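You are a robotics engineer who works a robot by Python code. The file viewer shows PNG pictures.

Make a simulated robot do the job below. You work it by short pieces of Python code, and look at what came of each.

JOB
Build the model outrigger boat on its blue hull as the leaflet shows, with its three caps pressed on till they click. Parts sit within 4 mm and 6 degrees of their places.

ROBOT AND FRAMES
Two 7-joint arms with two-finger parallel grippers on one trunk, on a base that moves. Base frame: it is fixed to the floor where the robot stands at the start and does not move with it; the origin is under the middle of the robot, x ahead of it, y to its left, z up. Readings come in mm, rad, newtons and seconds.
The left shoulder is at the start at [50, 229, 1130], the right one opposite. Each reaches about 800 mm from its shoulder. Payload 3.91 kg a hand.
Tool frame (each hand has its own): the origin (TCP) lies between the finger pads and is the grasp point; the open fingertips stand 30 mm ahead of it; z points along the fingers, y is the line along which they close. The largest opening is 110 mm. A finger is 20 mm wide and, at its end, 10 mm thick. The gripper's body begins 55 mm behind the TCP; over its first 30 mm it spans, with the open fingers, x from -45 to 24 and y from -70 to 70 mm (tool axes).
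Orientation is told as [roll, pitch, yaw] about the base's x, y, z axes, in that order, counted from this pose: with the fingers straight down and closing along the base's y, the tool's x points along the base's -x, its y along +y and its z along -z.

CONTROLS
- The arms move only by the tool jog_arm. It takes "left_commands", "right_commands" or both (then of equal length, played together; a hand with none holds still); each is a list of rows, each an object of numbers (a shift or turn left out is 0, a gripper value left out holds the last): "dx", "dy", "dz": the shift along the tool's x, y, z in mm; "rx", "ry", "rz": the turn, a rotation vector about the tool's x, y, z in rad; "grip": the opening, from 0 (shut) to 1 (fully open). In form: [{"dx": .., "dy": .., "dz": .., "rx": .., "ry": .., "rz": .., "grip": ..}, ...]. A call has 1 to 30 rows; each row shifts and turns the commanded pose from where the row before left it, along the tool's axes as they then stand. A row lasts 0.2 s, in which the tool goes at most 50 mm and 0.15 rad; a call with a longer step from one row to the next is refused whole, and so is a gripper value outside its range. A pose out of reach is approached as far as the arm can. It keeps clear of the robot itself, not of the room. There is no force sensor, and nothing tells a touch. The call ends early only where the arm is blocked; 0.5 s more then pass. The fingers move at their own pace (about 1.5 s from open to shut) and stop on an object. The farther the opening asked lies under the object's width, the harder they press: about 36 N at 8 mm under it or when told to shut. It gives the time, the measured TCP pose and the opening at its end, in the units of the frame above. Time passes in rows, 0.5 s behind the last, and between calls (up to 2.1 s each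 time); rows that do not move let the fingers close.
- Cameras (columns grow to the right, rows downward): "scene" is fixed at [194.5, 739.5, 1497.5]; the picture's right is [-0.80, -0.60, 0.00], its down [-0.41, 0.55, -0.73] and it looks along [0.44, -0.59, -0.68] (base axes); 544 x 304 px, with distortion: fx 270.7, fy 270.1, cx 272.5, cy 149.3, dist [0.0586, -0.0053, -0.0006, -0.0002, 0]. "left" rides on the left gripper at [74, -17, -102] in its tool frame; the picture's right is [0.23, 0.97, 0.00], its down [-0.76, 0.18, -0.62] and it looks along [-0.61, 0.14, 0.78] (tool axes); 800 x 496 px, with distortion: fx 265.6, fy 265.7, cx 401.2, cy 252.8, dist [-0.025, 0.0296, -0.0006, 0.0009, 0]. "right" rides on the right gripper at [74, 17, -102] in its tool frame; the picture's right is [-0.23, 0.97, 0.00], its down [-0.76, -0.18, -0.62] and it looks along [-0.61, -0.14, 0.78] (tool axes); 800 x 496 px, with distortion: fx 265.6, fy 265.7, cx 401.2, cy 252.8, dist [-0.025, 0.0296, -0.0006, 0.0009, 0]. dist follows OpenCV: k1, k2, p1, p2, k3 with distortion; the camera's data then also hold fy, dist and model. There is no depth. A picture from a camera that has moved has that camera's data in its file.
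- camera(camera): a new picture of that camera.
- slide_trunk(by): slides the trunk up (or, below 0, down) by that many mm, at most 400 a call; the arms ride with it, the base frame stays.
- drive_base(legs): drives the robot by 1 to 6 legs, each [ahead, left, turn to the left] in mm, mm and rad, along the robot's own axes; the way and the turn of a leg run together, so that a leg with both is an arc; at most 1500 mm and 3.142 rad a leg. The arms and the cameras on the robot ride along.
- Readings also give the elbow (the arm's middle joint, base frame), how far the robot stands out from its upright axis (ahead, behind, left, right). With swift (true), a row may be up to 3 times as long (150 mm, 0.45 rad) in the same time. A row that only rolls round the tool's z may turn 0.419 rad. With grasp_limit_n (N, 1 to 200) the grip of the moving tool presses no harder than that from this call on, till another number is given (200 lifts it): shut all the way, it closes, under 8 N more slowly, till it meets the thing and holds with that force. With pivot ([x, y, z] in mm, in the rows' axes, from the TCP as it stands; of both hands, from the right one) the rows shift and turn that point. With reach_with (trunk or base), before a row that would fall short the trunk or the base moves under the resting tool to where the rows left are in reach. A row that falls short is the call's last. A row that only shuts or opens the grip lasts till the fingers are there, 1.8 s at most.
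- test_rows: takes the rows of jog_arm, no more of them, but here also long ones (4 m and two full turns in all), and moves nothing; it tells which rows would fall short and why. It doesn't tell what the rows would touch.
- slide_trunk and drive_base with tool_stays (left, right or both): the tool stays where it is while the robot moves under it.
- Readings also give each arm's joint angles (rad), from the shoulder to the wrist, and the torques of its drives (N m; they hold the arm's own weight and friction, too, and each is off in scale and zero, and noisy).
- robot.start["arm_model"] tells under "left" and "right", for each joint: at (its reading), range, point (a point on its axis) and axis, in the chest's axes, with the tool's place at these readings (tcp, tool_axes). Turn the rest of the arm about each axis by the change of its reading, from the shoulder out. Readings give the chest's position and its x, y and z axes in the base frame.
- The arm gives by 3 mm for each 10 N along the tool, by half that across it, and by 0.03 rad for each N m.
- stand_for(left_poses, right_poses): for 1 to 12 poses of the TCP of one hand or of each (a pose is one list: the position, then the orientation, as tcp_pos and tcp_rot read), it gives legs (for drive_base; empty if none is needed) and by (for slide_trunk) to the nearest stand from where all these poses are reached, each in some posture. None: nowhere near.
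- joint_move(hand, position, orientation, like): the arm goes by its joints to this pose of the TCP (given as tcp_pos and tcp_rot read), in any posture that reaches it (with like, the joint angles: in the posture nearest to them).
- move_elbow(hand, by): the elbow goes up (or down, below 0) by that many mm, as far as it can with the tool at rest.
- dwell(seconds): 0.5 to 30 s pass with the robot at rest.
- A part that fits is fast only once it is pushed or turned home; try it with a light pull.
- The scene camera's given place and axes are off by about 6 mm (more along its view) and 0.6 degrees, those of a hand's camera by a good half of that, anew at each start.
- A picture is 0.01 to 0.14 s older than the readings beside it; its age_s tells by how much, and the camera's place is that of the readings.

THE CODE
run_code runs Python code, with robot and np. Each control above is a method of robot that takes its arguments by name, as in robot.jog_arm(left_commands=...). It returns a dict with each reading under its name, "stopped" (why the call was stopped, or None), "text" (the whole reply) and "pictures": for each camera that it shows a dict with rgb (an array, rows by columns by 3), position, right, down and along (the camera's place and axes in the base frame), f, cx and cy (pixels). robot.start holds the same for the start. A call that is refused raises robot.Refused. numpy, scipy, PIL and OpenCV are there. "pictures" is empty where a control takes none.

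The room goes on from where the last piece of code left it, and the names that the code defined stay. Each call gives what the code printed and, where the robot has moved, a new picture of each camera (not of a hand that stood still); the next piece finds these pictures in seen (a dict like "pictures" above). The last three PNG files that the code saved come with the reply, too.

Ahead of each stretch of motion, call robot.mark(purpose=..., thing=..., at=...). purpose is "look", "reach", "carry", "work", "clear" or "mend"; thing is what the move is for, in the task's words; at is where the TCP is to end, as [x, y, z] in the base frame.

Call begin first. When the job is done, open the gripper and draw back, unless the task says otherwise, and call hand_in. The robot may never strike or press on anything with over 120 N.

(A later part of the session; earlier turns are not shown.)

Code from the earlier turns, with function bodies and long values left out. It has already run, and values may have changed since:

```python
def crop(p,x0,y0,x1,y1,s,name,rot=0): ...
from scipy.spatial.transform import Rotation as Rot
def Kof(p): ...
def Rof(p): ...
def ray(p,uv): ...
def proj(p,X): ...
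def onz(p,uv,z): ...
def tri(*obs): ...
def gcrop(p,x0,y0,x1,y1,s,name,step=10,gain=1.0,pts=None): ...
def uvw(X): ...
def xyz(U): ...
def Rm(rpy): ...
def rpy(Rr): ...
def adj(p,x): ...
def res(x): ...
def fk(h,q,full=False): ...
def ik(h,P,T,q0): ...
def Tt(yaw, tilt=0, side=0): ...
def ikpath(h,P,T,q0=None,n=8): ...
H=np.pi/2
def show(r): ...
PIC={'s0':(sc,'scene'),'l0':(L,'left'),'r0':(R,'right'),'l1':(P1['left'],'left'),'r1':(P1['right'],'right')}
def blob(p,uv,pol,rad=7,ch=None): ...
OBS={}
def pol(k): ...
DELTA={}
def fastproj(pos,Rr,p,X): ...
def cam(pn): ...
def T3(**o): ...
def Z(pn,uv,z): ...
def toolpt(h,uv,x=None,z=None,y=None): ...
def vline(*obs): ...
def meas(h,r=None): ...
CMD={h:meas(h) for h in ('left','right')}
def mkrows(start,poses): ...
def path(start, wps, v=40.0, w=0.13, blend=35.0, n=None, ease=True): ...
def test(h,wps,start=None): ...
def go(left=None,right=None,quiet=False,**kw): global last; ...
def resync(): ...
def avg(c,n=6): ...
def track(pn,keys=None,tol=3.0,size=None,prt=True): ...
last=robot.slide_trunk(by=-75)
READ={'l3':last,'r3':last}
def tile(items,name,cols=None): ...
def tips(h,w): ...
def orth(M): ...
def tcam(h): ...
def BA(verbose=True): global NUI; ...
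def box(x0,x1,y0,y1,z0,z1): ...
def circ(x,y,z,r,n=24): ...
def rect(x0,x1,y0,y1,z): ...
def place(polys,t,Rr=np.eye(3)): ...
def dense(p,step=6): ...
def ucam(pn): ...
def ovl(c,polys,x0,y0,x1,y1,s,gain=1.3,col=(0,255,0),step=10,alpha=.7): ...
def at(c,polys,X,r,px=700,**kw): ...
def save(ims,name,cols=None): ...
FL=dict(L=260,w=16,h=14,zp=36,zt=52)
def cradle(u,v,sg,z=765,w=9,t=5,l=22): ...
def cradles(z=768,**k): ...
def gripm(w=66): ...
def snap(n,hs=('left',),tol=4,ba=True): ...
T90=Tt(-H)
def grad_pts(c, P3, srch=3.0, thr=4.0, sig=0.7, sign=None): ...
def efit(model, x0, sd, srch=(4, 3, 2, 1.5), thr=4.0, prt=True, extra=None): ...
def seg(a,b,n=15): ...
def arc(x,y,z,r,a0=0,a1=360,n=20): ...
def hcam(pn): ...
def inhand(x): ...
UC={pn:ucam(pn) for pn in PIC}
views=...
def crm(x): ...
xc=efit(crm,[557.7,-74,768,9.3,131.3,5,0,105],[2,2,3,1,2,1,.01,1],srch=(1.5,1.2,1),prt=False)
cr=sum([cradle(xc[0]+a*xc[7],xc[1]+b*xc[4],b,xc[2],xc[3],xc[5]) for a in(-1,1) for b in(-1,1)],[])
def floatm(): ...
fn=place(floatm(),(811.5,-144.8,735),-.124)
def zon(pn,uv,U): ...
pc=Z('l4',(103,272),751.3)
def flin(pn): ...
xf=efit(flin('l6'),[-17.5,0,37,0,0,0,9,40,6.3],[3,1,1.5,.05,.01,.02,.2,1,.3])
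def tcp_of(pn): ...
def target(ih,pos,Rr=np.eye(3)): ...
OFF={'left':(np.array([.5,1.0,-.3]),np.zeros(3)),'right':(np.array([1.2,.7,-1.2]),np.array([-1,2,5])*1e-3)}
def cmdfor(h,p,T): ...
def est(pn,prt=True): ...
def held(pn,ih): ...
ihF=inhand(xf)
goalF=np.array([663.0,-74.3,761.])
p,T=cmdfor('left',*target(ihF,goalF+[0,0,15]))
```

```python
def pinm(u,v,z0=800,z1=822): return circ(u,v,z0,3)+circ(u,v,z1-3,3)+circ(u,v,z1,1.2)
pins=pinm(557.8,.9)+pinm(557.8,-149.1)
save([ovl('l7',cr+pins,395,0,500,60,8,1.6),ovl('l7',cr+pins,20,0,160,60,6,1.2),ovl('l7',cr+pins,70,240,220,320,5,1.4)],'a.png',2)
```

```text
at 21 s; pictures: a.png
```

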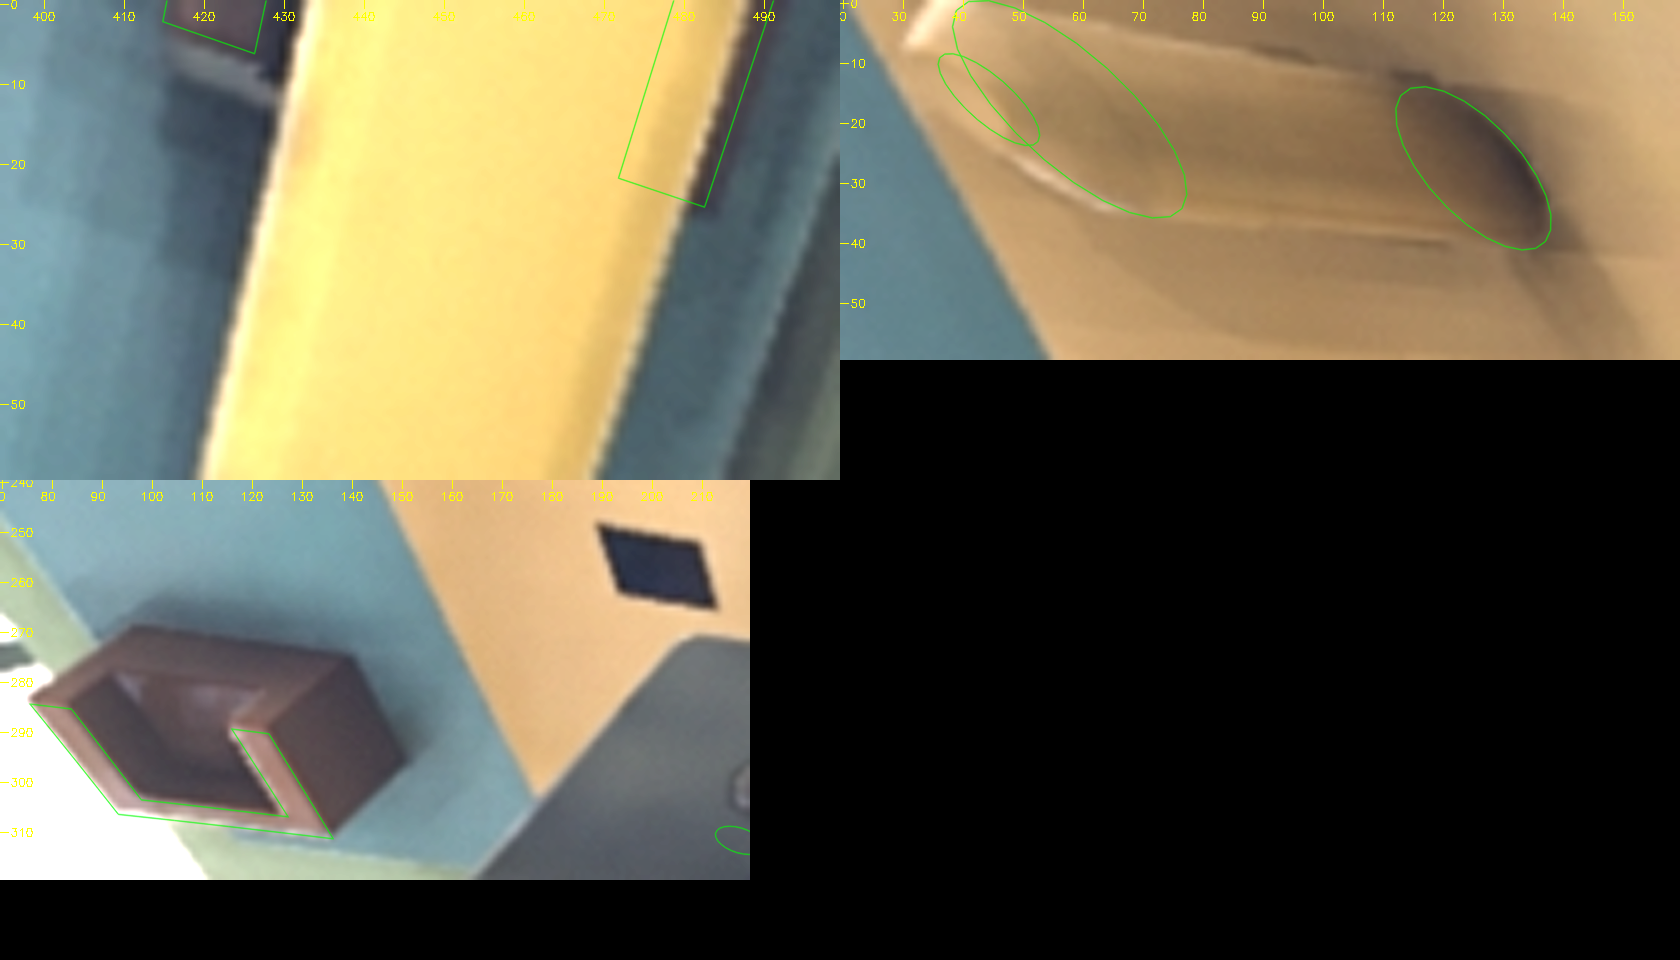

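```python
OFF['left']=(np.array([1.0,1.7,-.7]),np.array([3,3,.8])*1e-3)
p,T=cmdfor('left',*target(ihF,goalF+[0,0,-1.0]))
go(left=path(CMD['left'],[(p+[0,0,9],T),(p,T)],v=6,ease=False))
snap(8,ba=False); est('l8'); t,Rr=held('l8',ihF)
xf2=efit(flin('l8'),xf,[3,1,1.5,.05,.02,.02,.01,.01,.01])
```

```text
left at [661.4 -56.4 796.5] err [-0.8  2.3 -0. ] rot err [-0.  4.  2.] w 16.9 q [ 1.46  0.63 -1.66  1.86  1.44 -1.44 -0.32] t 21.9
l8 {}
offset by camera [0.5  1.74 1.71] [-0.2  3.1 -0.7] by reading [-0.84  2.26 -0.  ] [-0.1  4.   1.8]
held part at [662.47 -74.37 762.46] rot [-3.2  0.1 -1.5]
fit [-17.171   0.024  33.935  -0.007   0.001   0.004   9.119  39.972   6.669] 
 sd [0.13  0.112 0.504 0.002 0.003 0.001 0.01  0.01  0.01 ]
 res [(15, 20, 0.11), (6, 10, 0.12), (8, 8, 0.15), (7, 8, 0.05), (19, 20, 0.2), (10, 10, 0.22), (8, 8, 0.2)]
at 22 s; pictures: scene, left
```

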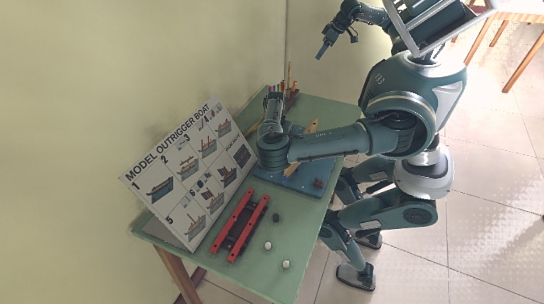

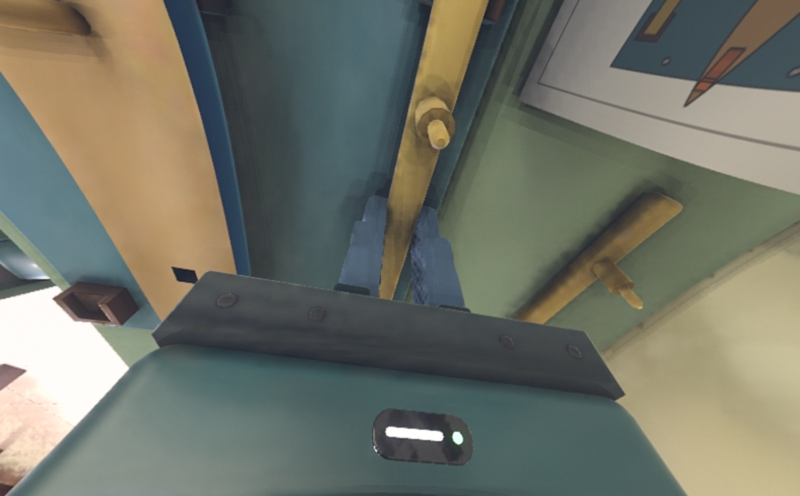

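```python
p0,T0=CMD['left']
robot.mark(purpose='clear',thing='far float',at=list(xyz(p0+[0,0,60])))
go(left=[(p0,T0,.34),(p0,T0,None)]+path((p0,T0),[(p0+[0,0,45],T0),((690,-85,905),T0)],v=35),quiet=True)
snap(9)
TN=Tt(-H-.124); gN=np.array([814.2,-123,770.5])
robot.mark(purpose='reach',thing='near float',at=list(xyz(gN)))
p,T=cmdfor('left',gN+[0,0,55],TN)
go(left=path(CMD['left'],[((790,-118,925),T),(p+[0,0,60],T),(p,T)],v=38))
snap(10); est('l10')
fn=place(floatm(),(811.5,-144.8,736),-.124); ff=place(floatm(),(663,-74.3,761),0)
save(ovl('l9',fn+ff+cr,180,0,630,320,4,1.4,step=20),'a.png')
save(ovl('l10',fn+ff+cr,0,0,560,330,3,1.4,step=20),'b.png')
```

```text
l9 {'sternhole': [0.7, -0.3], 'screw_fr': [0.1, -0.2], 'screw_nr': [0.8, -0.3], 'masthole': [0.7, -0.3]}
left at [ 811.7 -123.1  824.6] err [-1.5  1.6 -1.6] rot err [-1.  2. -0.] w 37.5 q [ 1.5   0.18 -1.59  1.01  1.53 -1.51 -0.86] t 26.1
l10 {'sternhole': [-3.6, 0.3], 'screw_fr': [-1.3, 0.1]}
offset by camera [-1.09  0.44 -0.91] [-0.9  0.4 -0.5] by reading [-1.48  1.65 -1.6 ] [-1.2  1.5 -0.3]
at 26 s; pictures: scene, left, a.png, b.png
```

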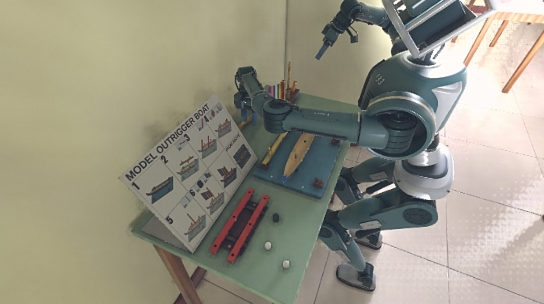

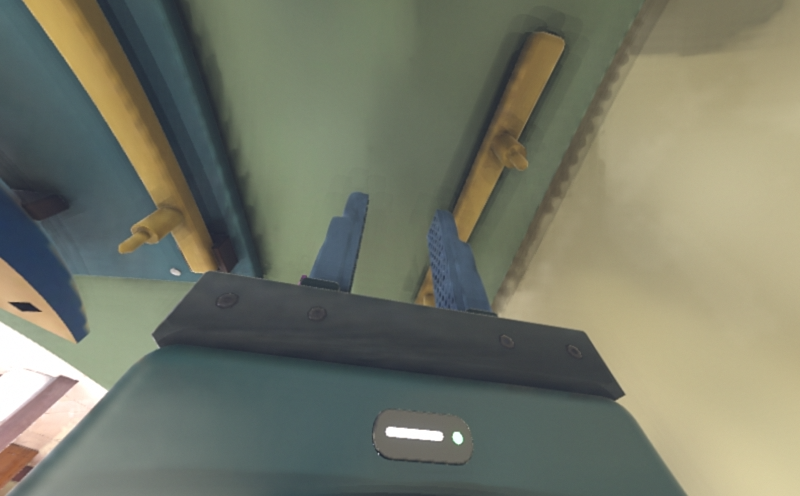

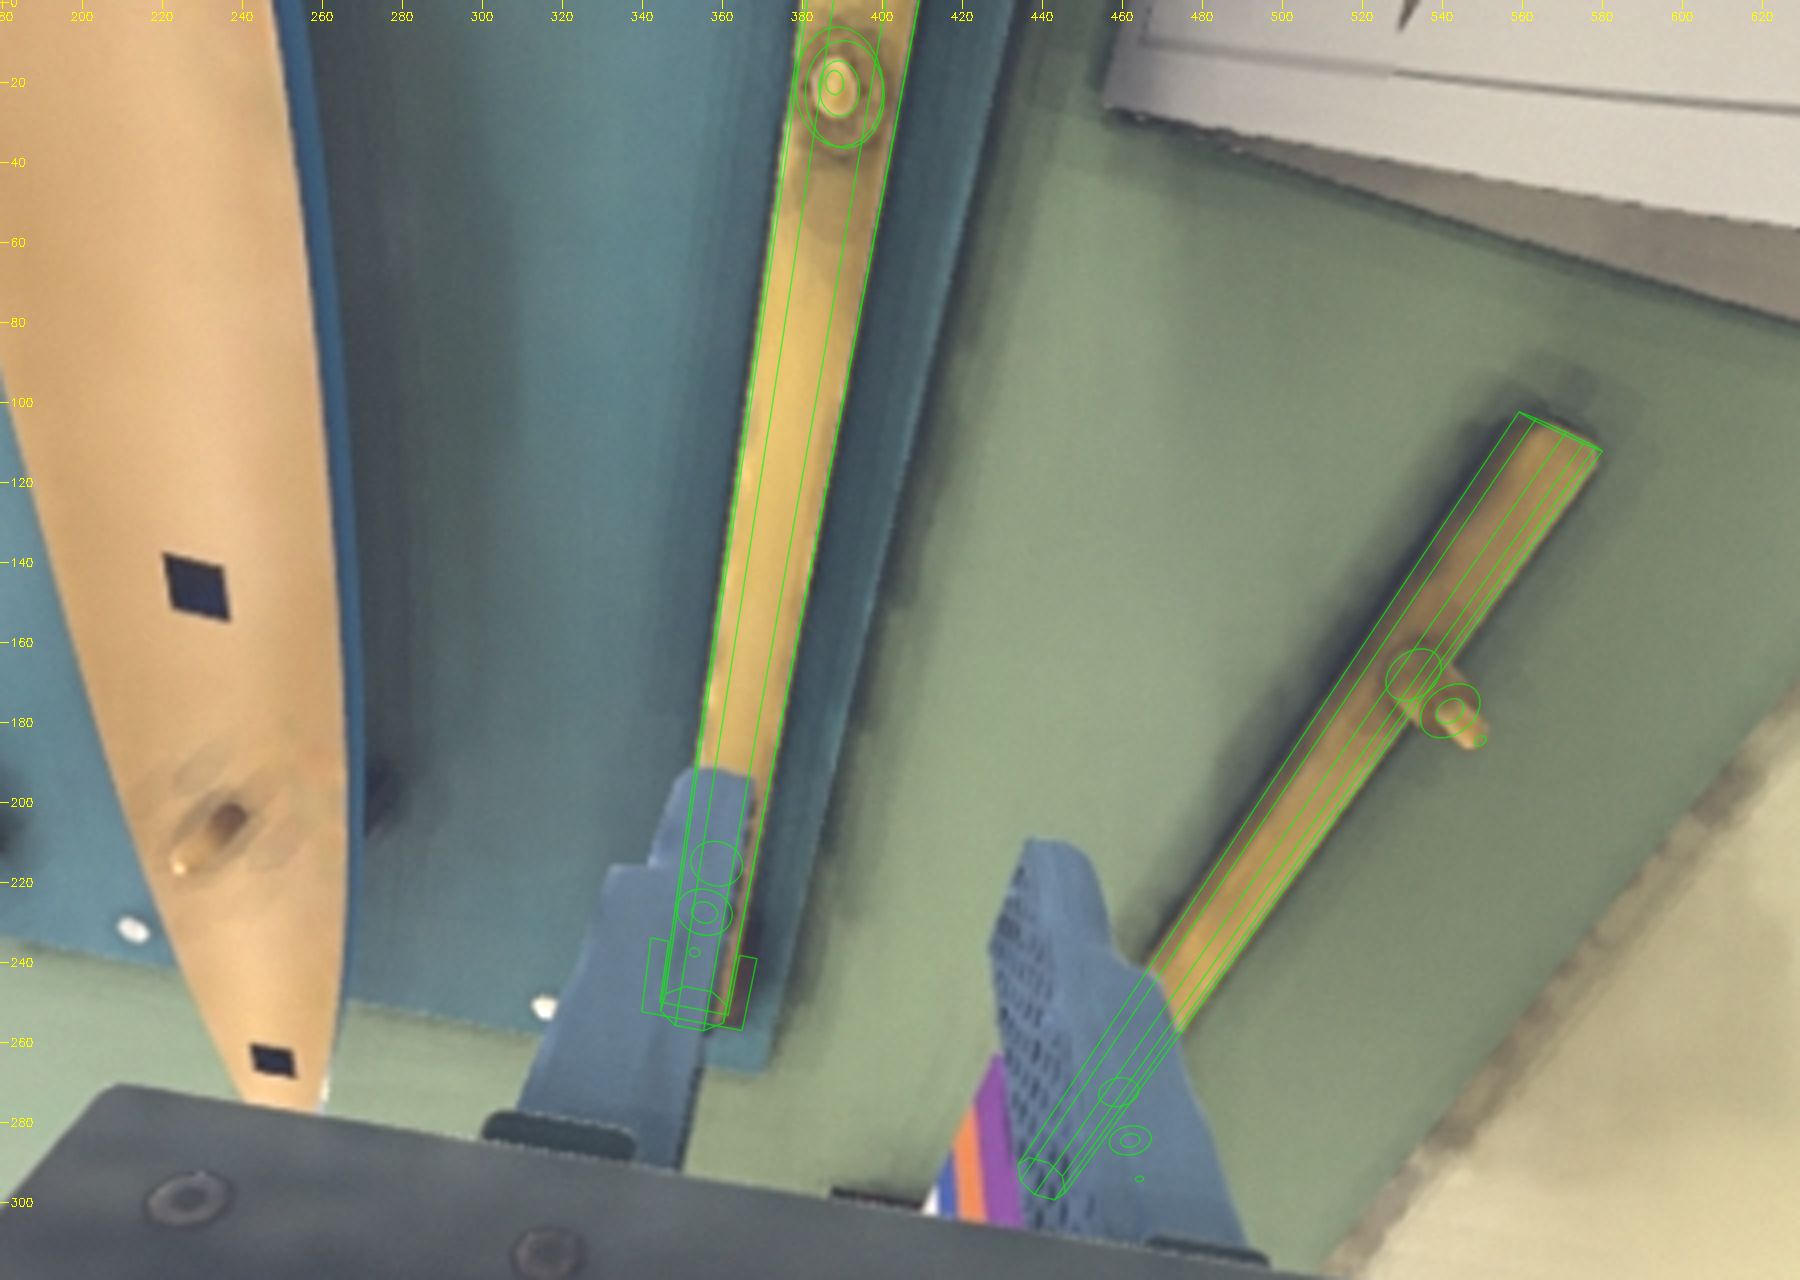

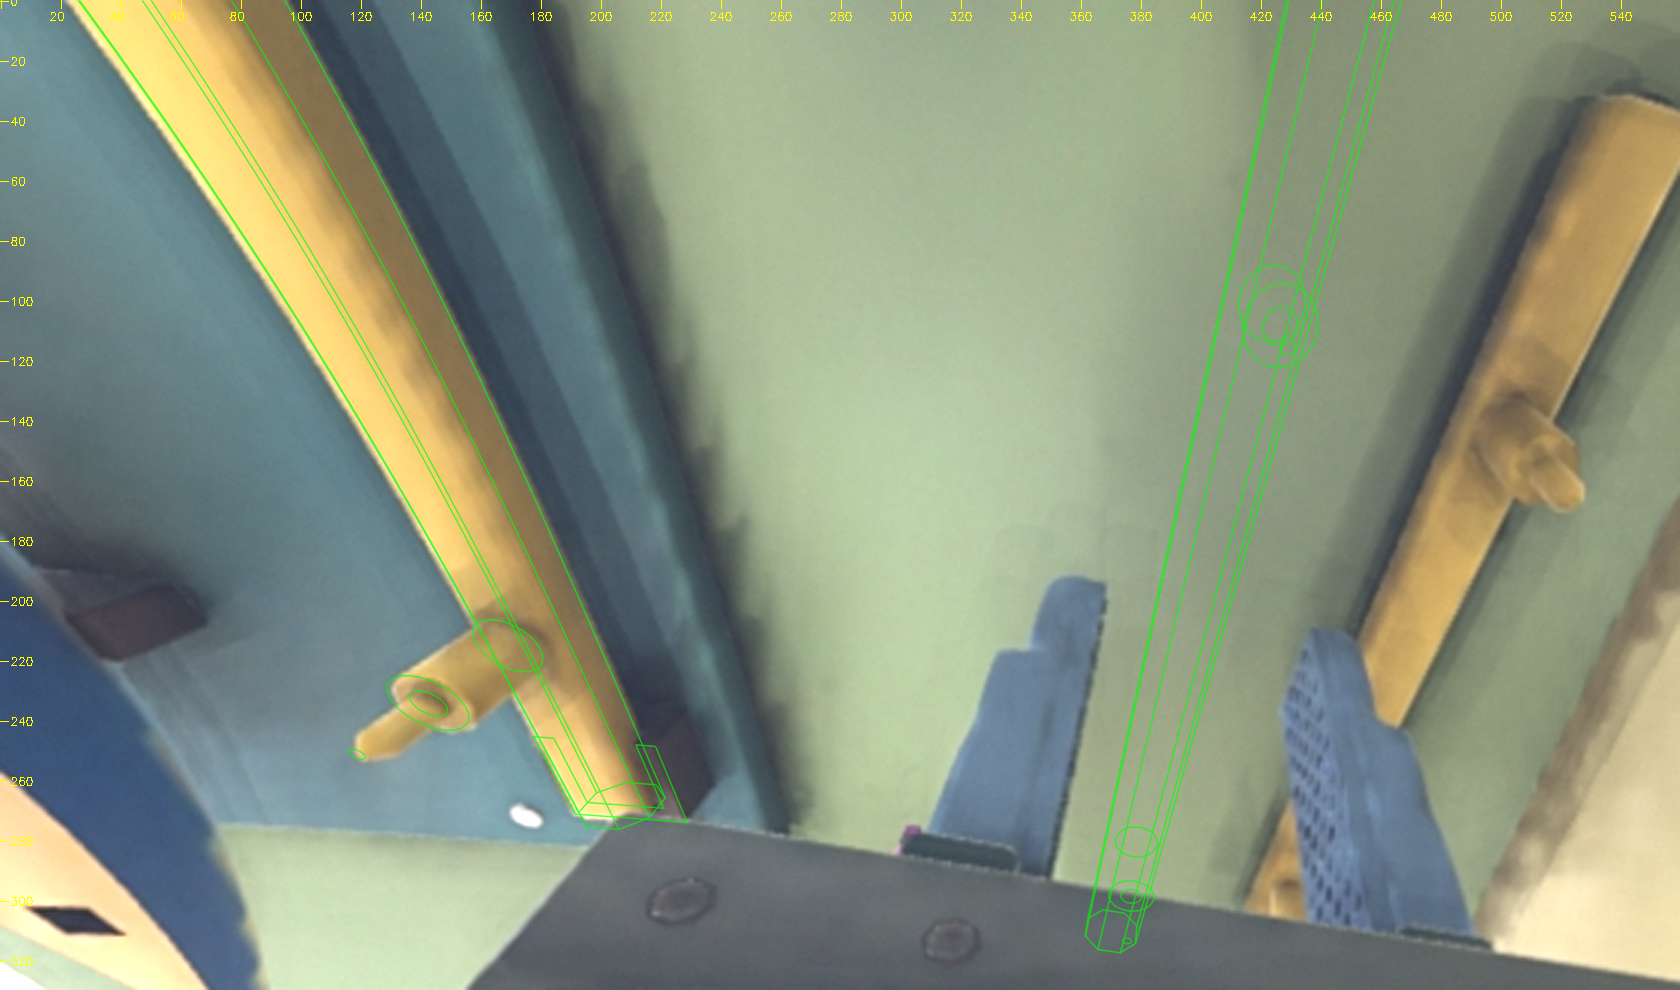

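```python
PIC['s10']=(seen['scene'],'scene'); PIC['r10']=(robot.camera(camera='right')['pictures']['right'],'right')
sail=[np.array([(747.5,-320,776),(746.7,-184,789),(749.5,-180.6,949),(747.5,-320,897)],float)]
save([ovl('s0',sail,230,50,310,140,9,1.3,alpha=.4),ovl('s10',sail,230,50,310,140,9,1.3,alpha=.4)],'a.png')
save([ovl('r3',[],350,20,800,220,4,1.2,step=20),ovl('r10',[],350,20,800,220,4,1.2,step=20)],'b.png',1)
print(Z('l10',(523,166),792),Z('l10',(554,34),750),proj(ucam('l10'),[(746.7,-184,789)]))
print(last['text'])
```

```text
[874.4 -89.1 792. ] [883.7 -34.4 750. ] [[301.502 273.905]]
t: 26.1
left_tcp_pos: [818.6, 62.7, 824.6]
left_tcp_rot: [0.002, -0.004, -1.469]
left_gripper_width: 37.5
left_joint angles: [1.504, 0.175, -1.588, 1.011, 1.532, -1.508, -0.859]
left_joint torques: [18.48, -0.78, 7.45, -0.04, -0.06, 0.22, 0.03]
left_elbow: [562.8, 216.8, 1031.7]
right_tcp_pos: [710.3, -317.5, 1009.8]
right_tcp_rot: [0.0, -0.448, 0.232]
right_gripper_width: 66.0
right_joint angles: [1.759, 1.325, -1.265, 2.292, -1.583, 1.653, -2.187]
right_joint torques: [6.58, -1.4, 6.06, -1.97, -0.47, -0.32, 0.01]
right_elbow: [527.0, -600.1, 1080.1]
left joints allow a turn about the tool's z of: [2.094, -3.84]
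trunk travel left (down, up): [-275.0, 228.0]
robot x, y, heading: [267.6, -117.1, 0.226]
stands out: [632.0, 295.0, 326.0, 589.0]
chest position: [272.5, -119.8, 1054.1]
chest axes: [[0.9742, 0.2257, 0.0], [-0.2257, 0.9742, 0.0], [0.0, 0.0, 1.0]]
at 26 s; pictures: a.png, b.png
```

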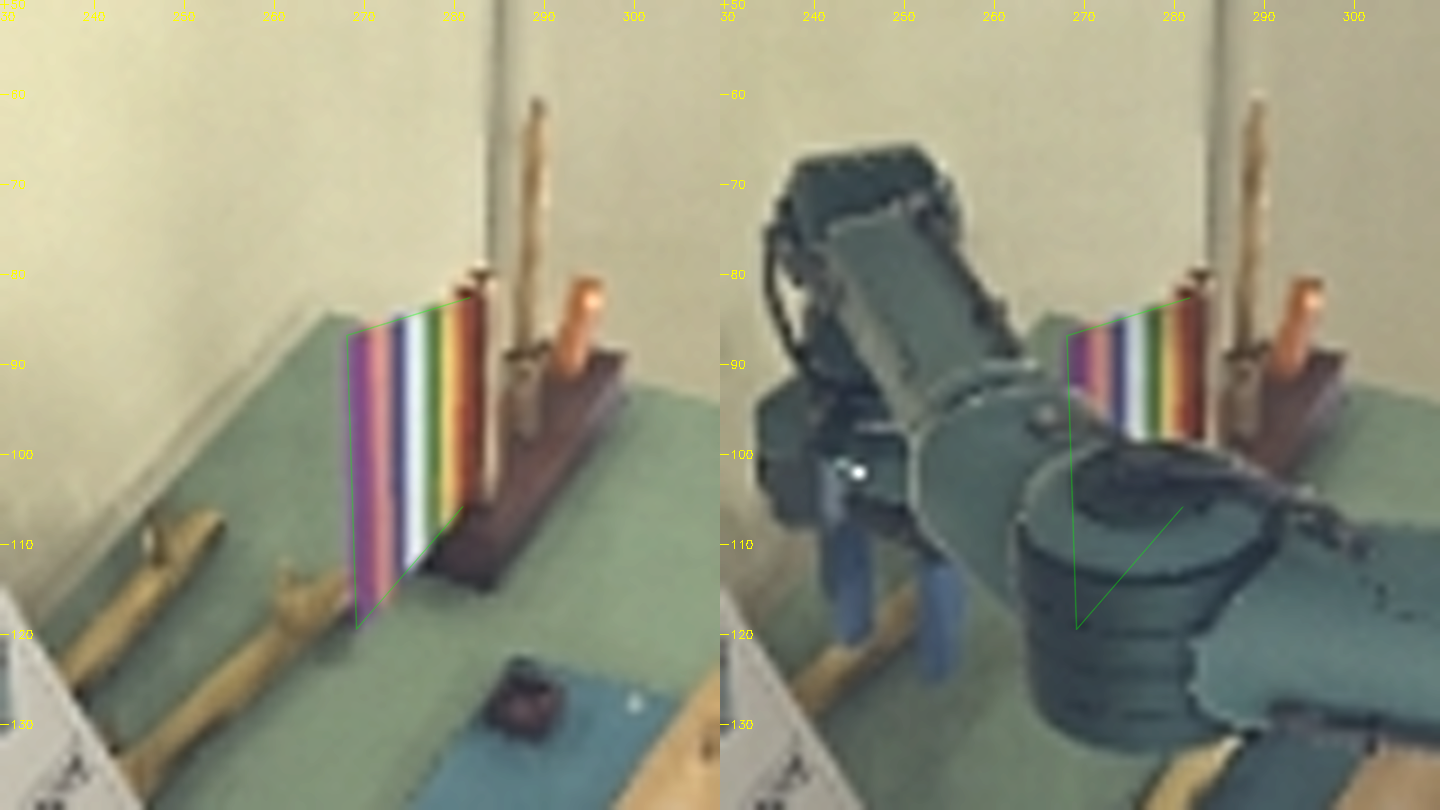

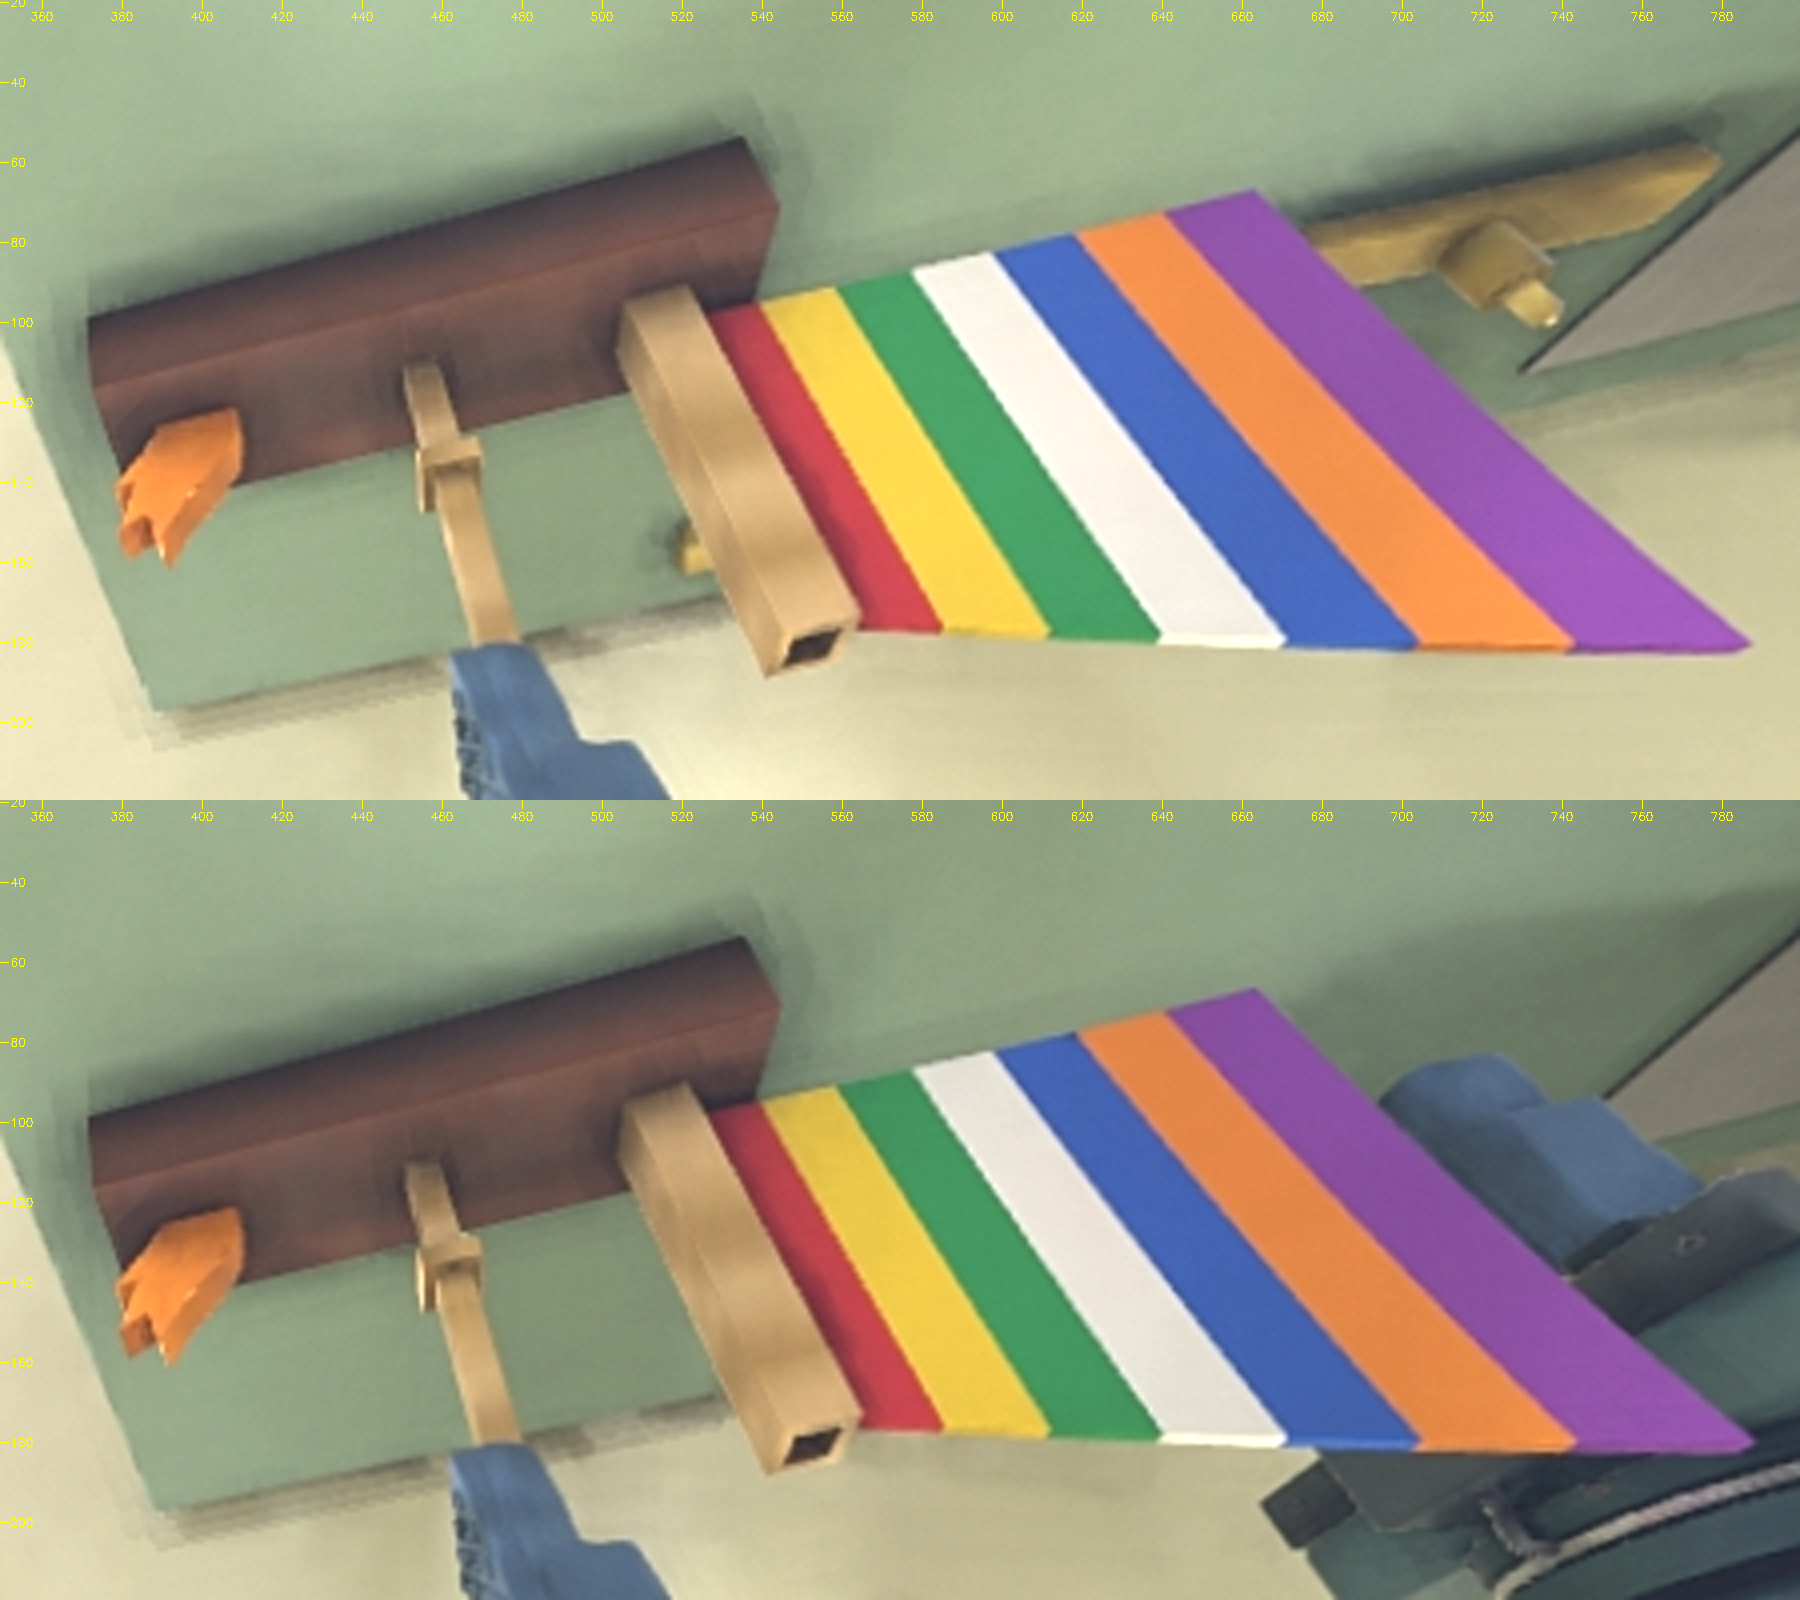

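```python
c=ucam('l10')
def flw(x):
    Rr=Rot.from_euler('z',x[3]).as_matrix()
    cv=[seg((5,125,18),(5,92,18),10),seg((5,55,18),(5,15,18),10),arc(0,75,56,1.2,0,330,8)[:0],seg((-5,130,16),(5,130,16),6)]
    return [(c,p@Rr.T+x[:3]) for p in cv if len(p)]
xn=efit(flw,[864,-163.3,736,-.14],[3,2,.3,.03])
fn=place(floatm(),xn[:3],xn[3])
save([ovl('l10',fn,400,15,590,320,4,1.4),ovl('l10',fn,470,115,545,190,11,1.4)],'a.png')
```

```text
fit [ 866.891 -163.687  736.014   -0.142] 
 sd [0.212 0.08  0.3   0.002]
 res [(10, 10, 0.11), (10, 10, 0.09), (4, 6, 0.11)]
at 26 s; pictures: a.png
```

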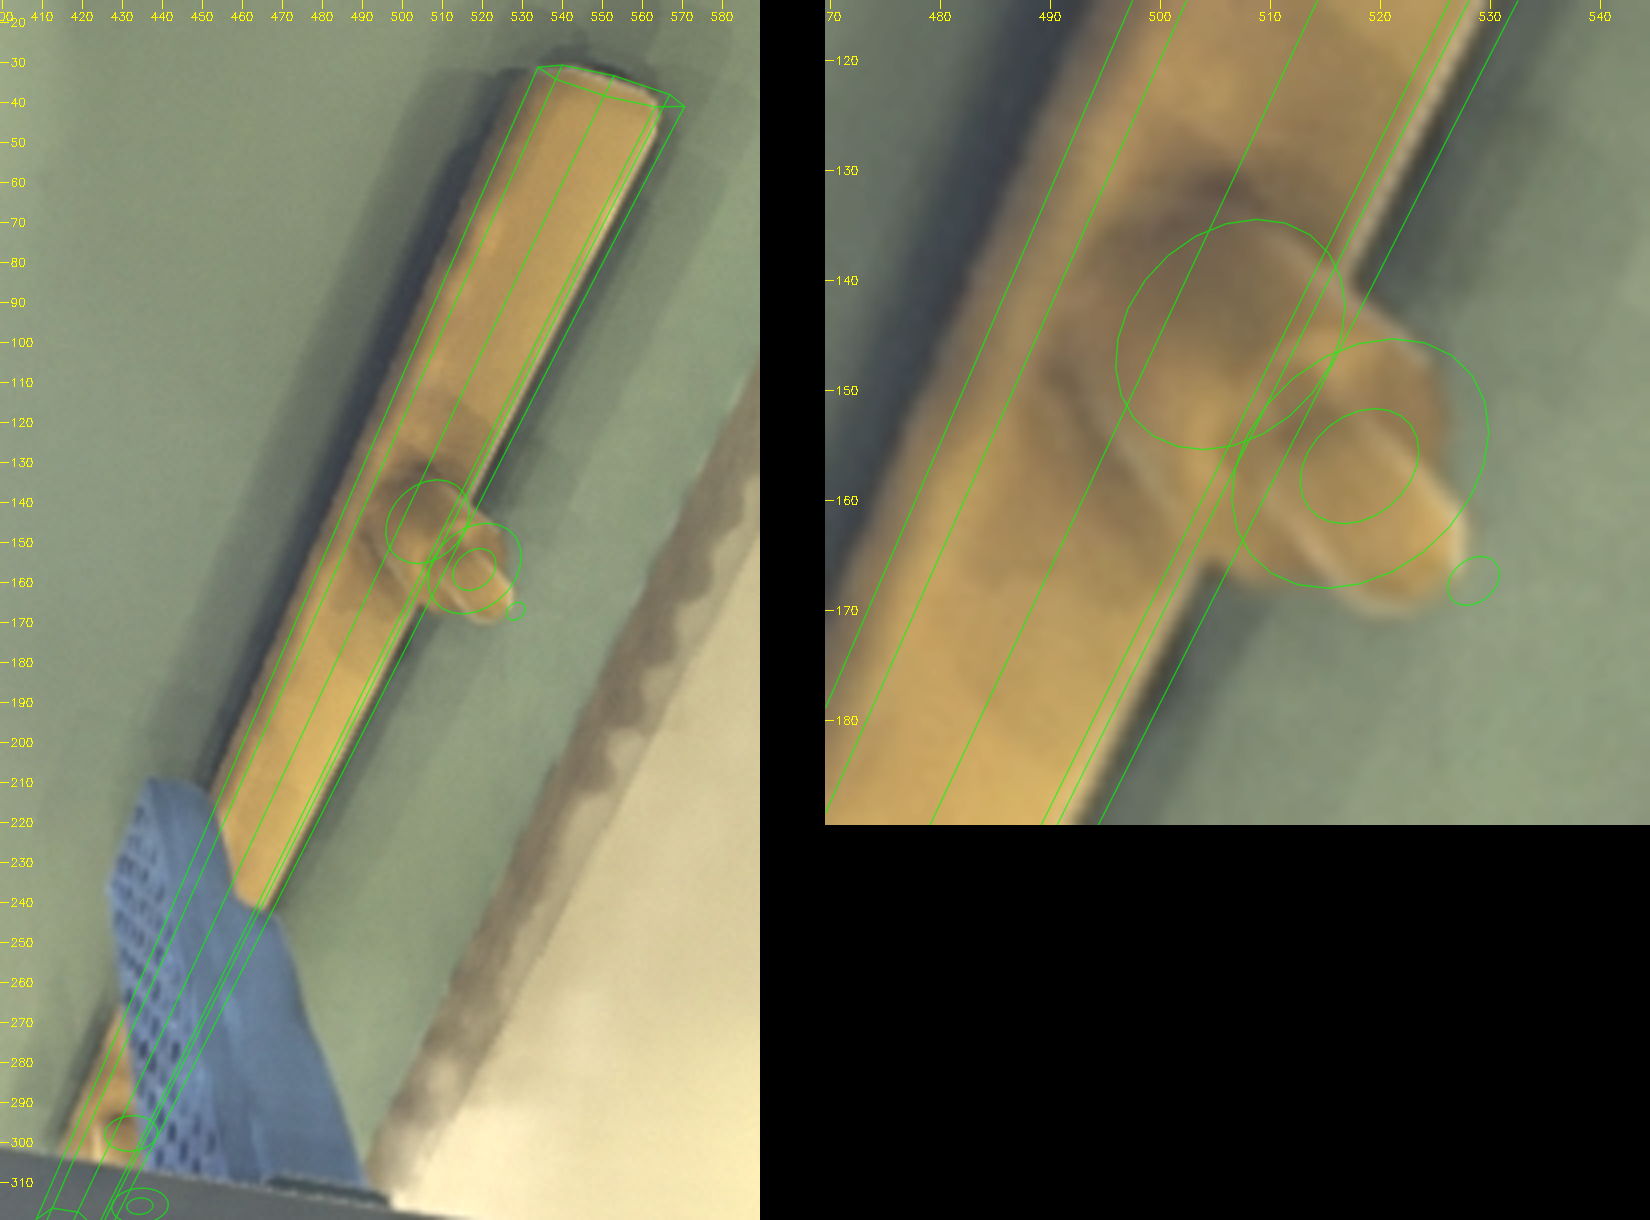

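```python
fn=place(floatm(),(865,-163.7,736),-.138)
TN=Rot.from_euler('z',-.138).as_matrix()@Tt(-H,.09)
tipN=np.array([865+36*np.sin(.138),-163.7+36*np.cos(.138),741.]); gN=tipN-30*TN[:,2]
OFF['left']=(np.array([0.,1.3,-.8]),np.array([1,2,0])*1e-3)
robot.mark(purpose='reach',thing='near float',at=list(xyz(gN)))
p,T=cmdfor('left',gN,TN); print(test('left',[(p,T)]))
go(left=path(CMD['left'],[(p-50*T[:,2]+[-8,0,0],T),(p-26*T[:,2],T)],v=30))
snap(11); est('l11')
save(ovl('l11',fn,300,0,550,320,4,1.4),'a.png')
```

```text
every row is in reach
left at [ 864.3 -127.6  797.5] err [-0.7  1.  -0.1] rot err [ 2.  8. -1.] w 37.5 q [ 1.47  0.02 -1.62  0.65  1.51 -1.39 -1.06] t 27.3
l11 {'screw_fr': [-3.6, 0.4]}
offset by camera [-0.64  1.67  0.22] [2.3 6.8 0.4] by reading [-0.66  1.04 -0.07] [ 1.8  7.9 -1.1]
at 27 s; pictures: scene, left, a.png
```

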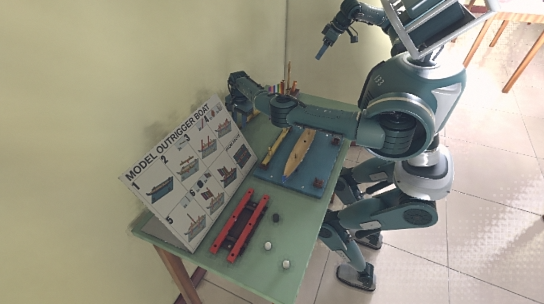

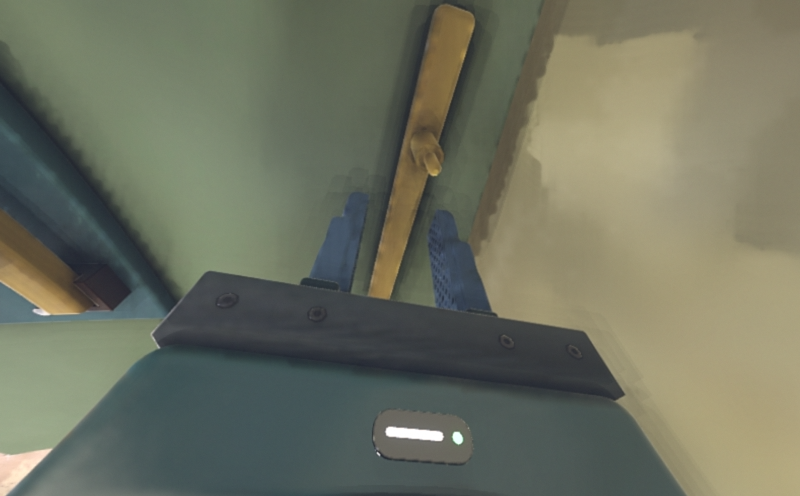

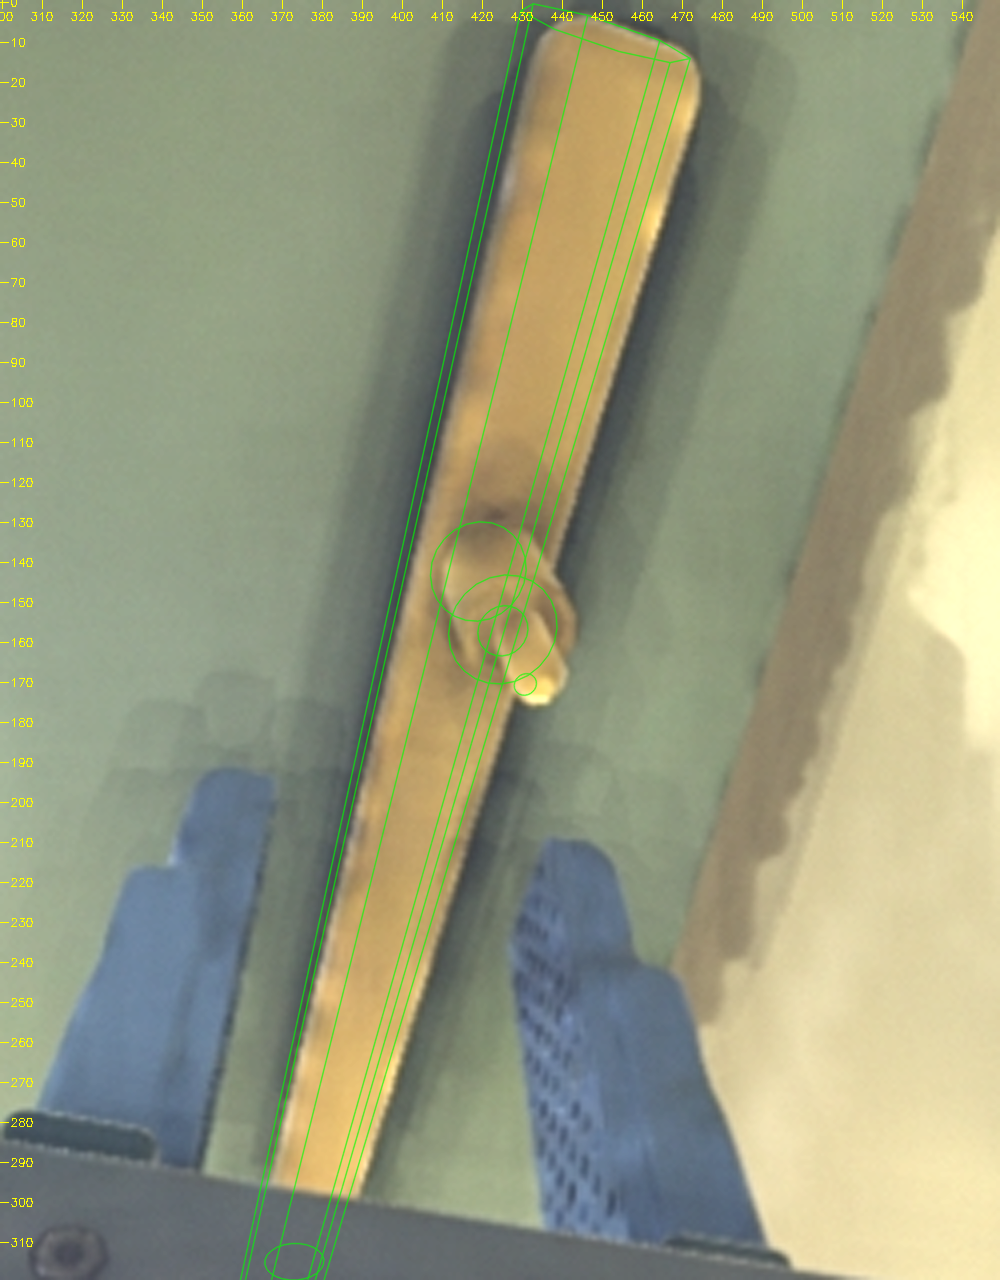

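```python
OBS['screw_fr'].pop('l11',None); DELTA.pop('l11',None); OBS['screw_fr'].pop('l9',None); BA(False)
p=p+2.5*T[:,1]+[0,0,-.3]
go(left=path(CMD['left'],[(p,T)],v=16))
go(left=[(p,T,0.)])
snap(12,ba=False); est('l12')
def flin(pn,dx):
    hc=hcam(pn)
    def m(x):
        t,Rr=inhand(x); w=x[6]; zp=x[7]; a=-dx
        cv=[seg((-w,120,9),(-w,a+16,9),20),seg((w,120,13),(w,92,13),10),seg((w,a-22,13),(w,a-66,13),8),
            arc(0,75,zp,x[8],-30,190,20),arc(0,75,18,x[8],70,170,10),arc(0,75,zp,3,40,170,8)]
        return [(hc,p@Rr.T+t) for p in cv]
    return m
save(ovl(hcam('l12'),place(floatm(),*inhand([-36,0,35,0,0,0])),350,0,510,310,4,1.3),'a.png')
```

```text
left at [ 867.  -129.1  771.5] err [-2.8  0.2 -0.1] rot err [ 2.  6. -1.] w 37.9 q [ 1.43 -0.03 -1.62  0.55  1.49 -1.35 -1.12] t 28.3
left at [ 868.3 -128.8  772.1] err [-1.5  0.5  0.5] rot err [ 5. -3.  2.] w 17.0 q [ 1.43 -0.02 -1.62  0.57  1.49 -1.34 -1.1 ] t 29.0
l12 {}
offset by camera [-0.25  0.61  1.97] [ 4.6 -2.2  1.7] by reading [-1.47  0.49  0.49] [ 5.4 -2.6  1.9]
at 29 s; pictures: scene, left, a.png
```

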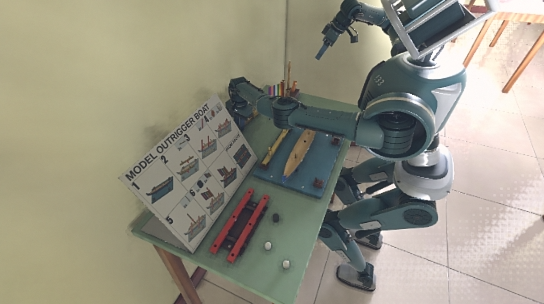

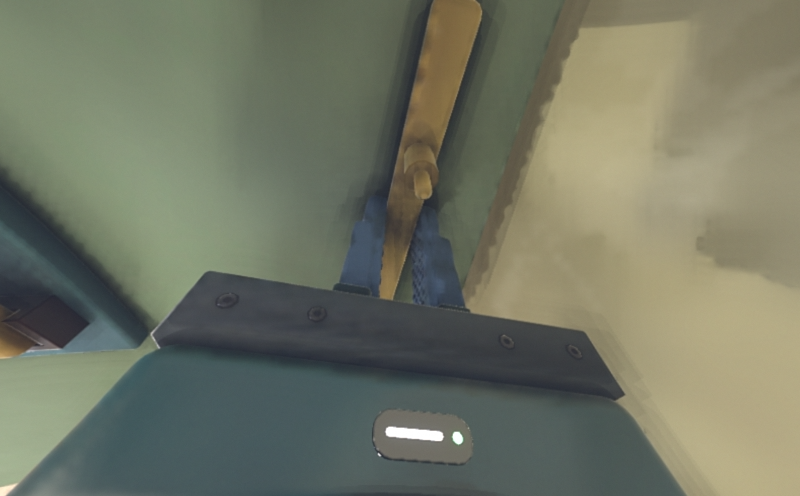

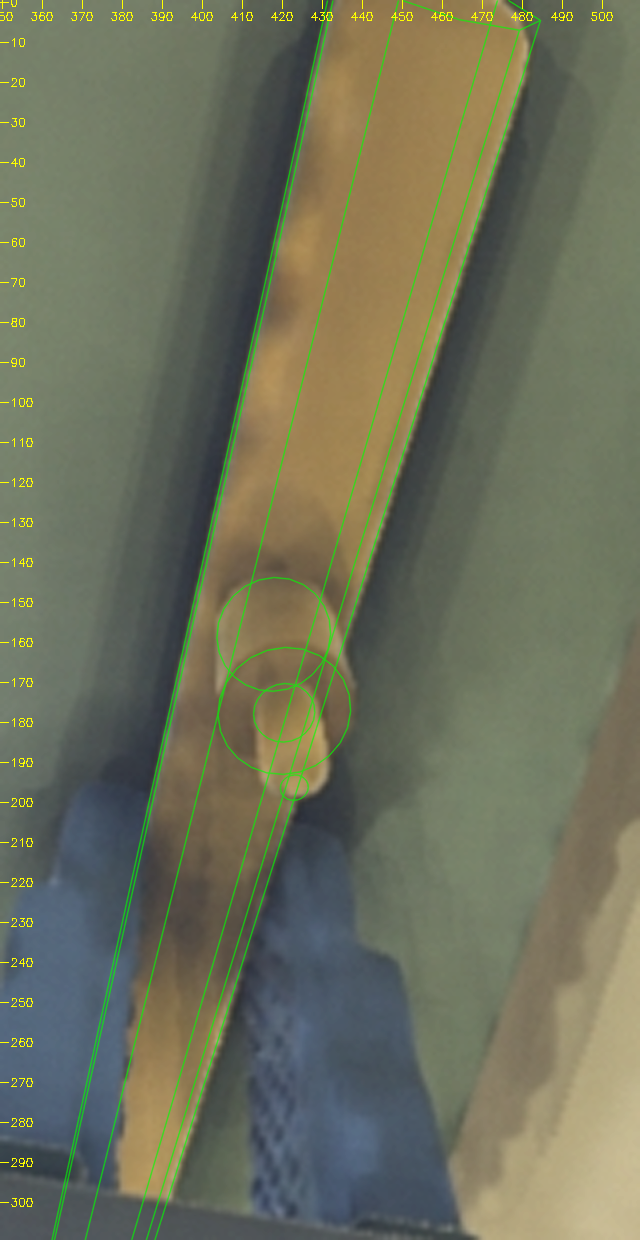

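```python
robot.mark(purpose='carry',thing='near float',at=list(xyz([453,-38,796])))
p0,T0=CMD['left']
wp=[(p0-60*T0[:,2],T0),((840,-128,1014),Rot.from_euler('z',-.06).as_matrix()@Tt(-H,.05)),((690,-110,1014),T90),((610,-80,975),T90)]
print(test('left',wp))
go(left=path(CMD['left'],wp,v=42,blend=45))
snap(13)
b0=np.array(last['robot x, y, heading'])
last=robot.drive_base(legs=[[-60,0,0]]); show(last)
b1=np.array(last['robot x, y, heading'])
def ride(b0,b1):
    Rz=Rot.from_euler('z',b1[2]-b0[2]).as_matrix()
    for h in CMD:
        p,T=CMD[h]; CMD[h]=(Rz@(p-uvw([b0[0],b0[1],0]))+uvw([b1[0],b1[1],0]),Rz@T)
ride(b0,b1)
snap(14,('left','right')); est('l14'); est('r14')
```

```text
every row is in reach
left at [609.1 -77.5 972.5] err [-0.9  2.5 -2.5] rot err [ 3. -1.  2.] w 17.0 q [ 1.82  0.61 -1.48  2.    1.86 -1.7  -0.15] t 32.0
l13 {'sternhole': [0.4, 0.1], 'screw_nr': [-0.0, 0.1], 'masthole': [0.1, -0.1]}
left uvz [549.8 -76.4 972.8] rot [-0.001  0.003 -1.342] w 17.0 q [ 1.819  0.609 -1.478  1.997  1.855 -1.7   -0.155]
right uvz [ 560.4 -469.  1009.9] rot [ 0.    -0.448  0.232] w 66.0 q [ 1.763  1.323 -1.264  2.29  -1.58   1.656 -2.189]
t 33.2 stopped None base [213.4, -134.9, 0.225] chest [212.7, -132.6, 1052.4]
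l14 {'screw_nr': [0.1, -0.5]}
r14 {}
offset by camera [-3.94  7.87 -2.4 ] [ 3.2 -0.2  2.7] by reading [-3.48  9.09 -2.2 ] [3.  1.  2.9]
offset by camera [-2.86  5.23 -0.91] [-2.4 -0.3  4.4] by reading [-2.52  6.56 -0.1 ] [-0.   2.   6.1]
at 33 s; pictures: scene, right, left
```

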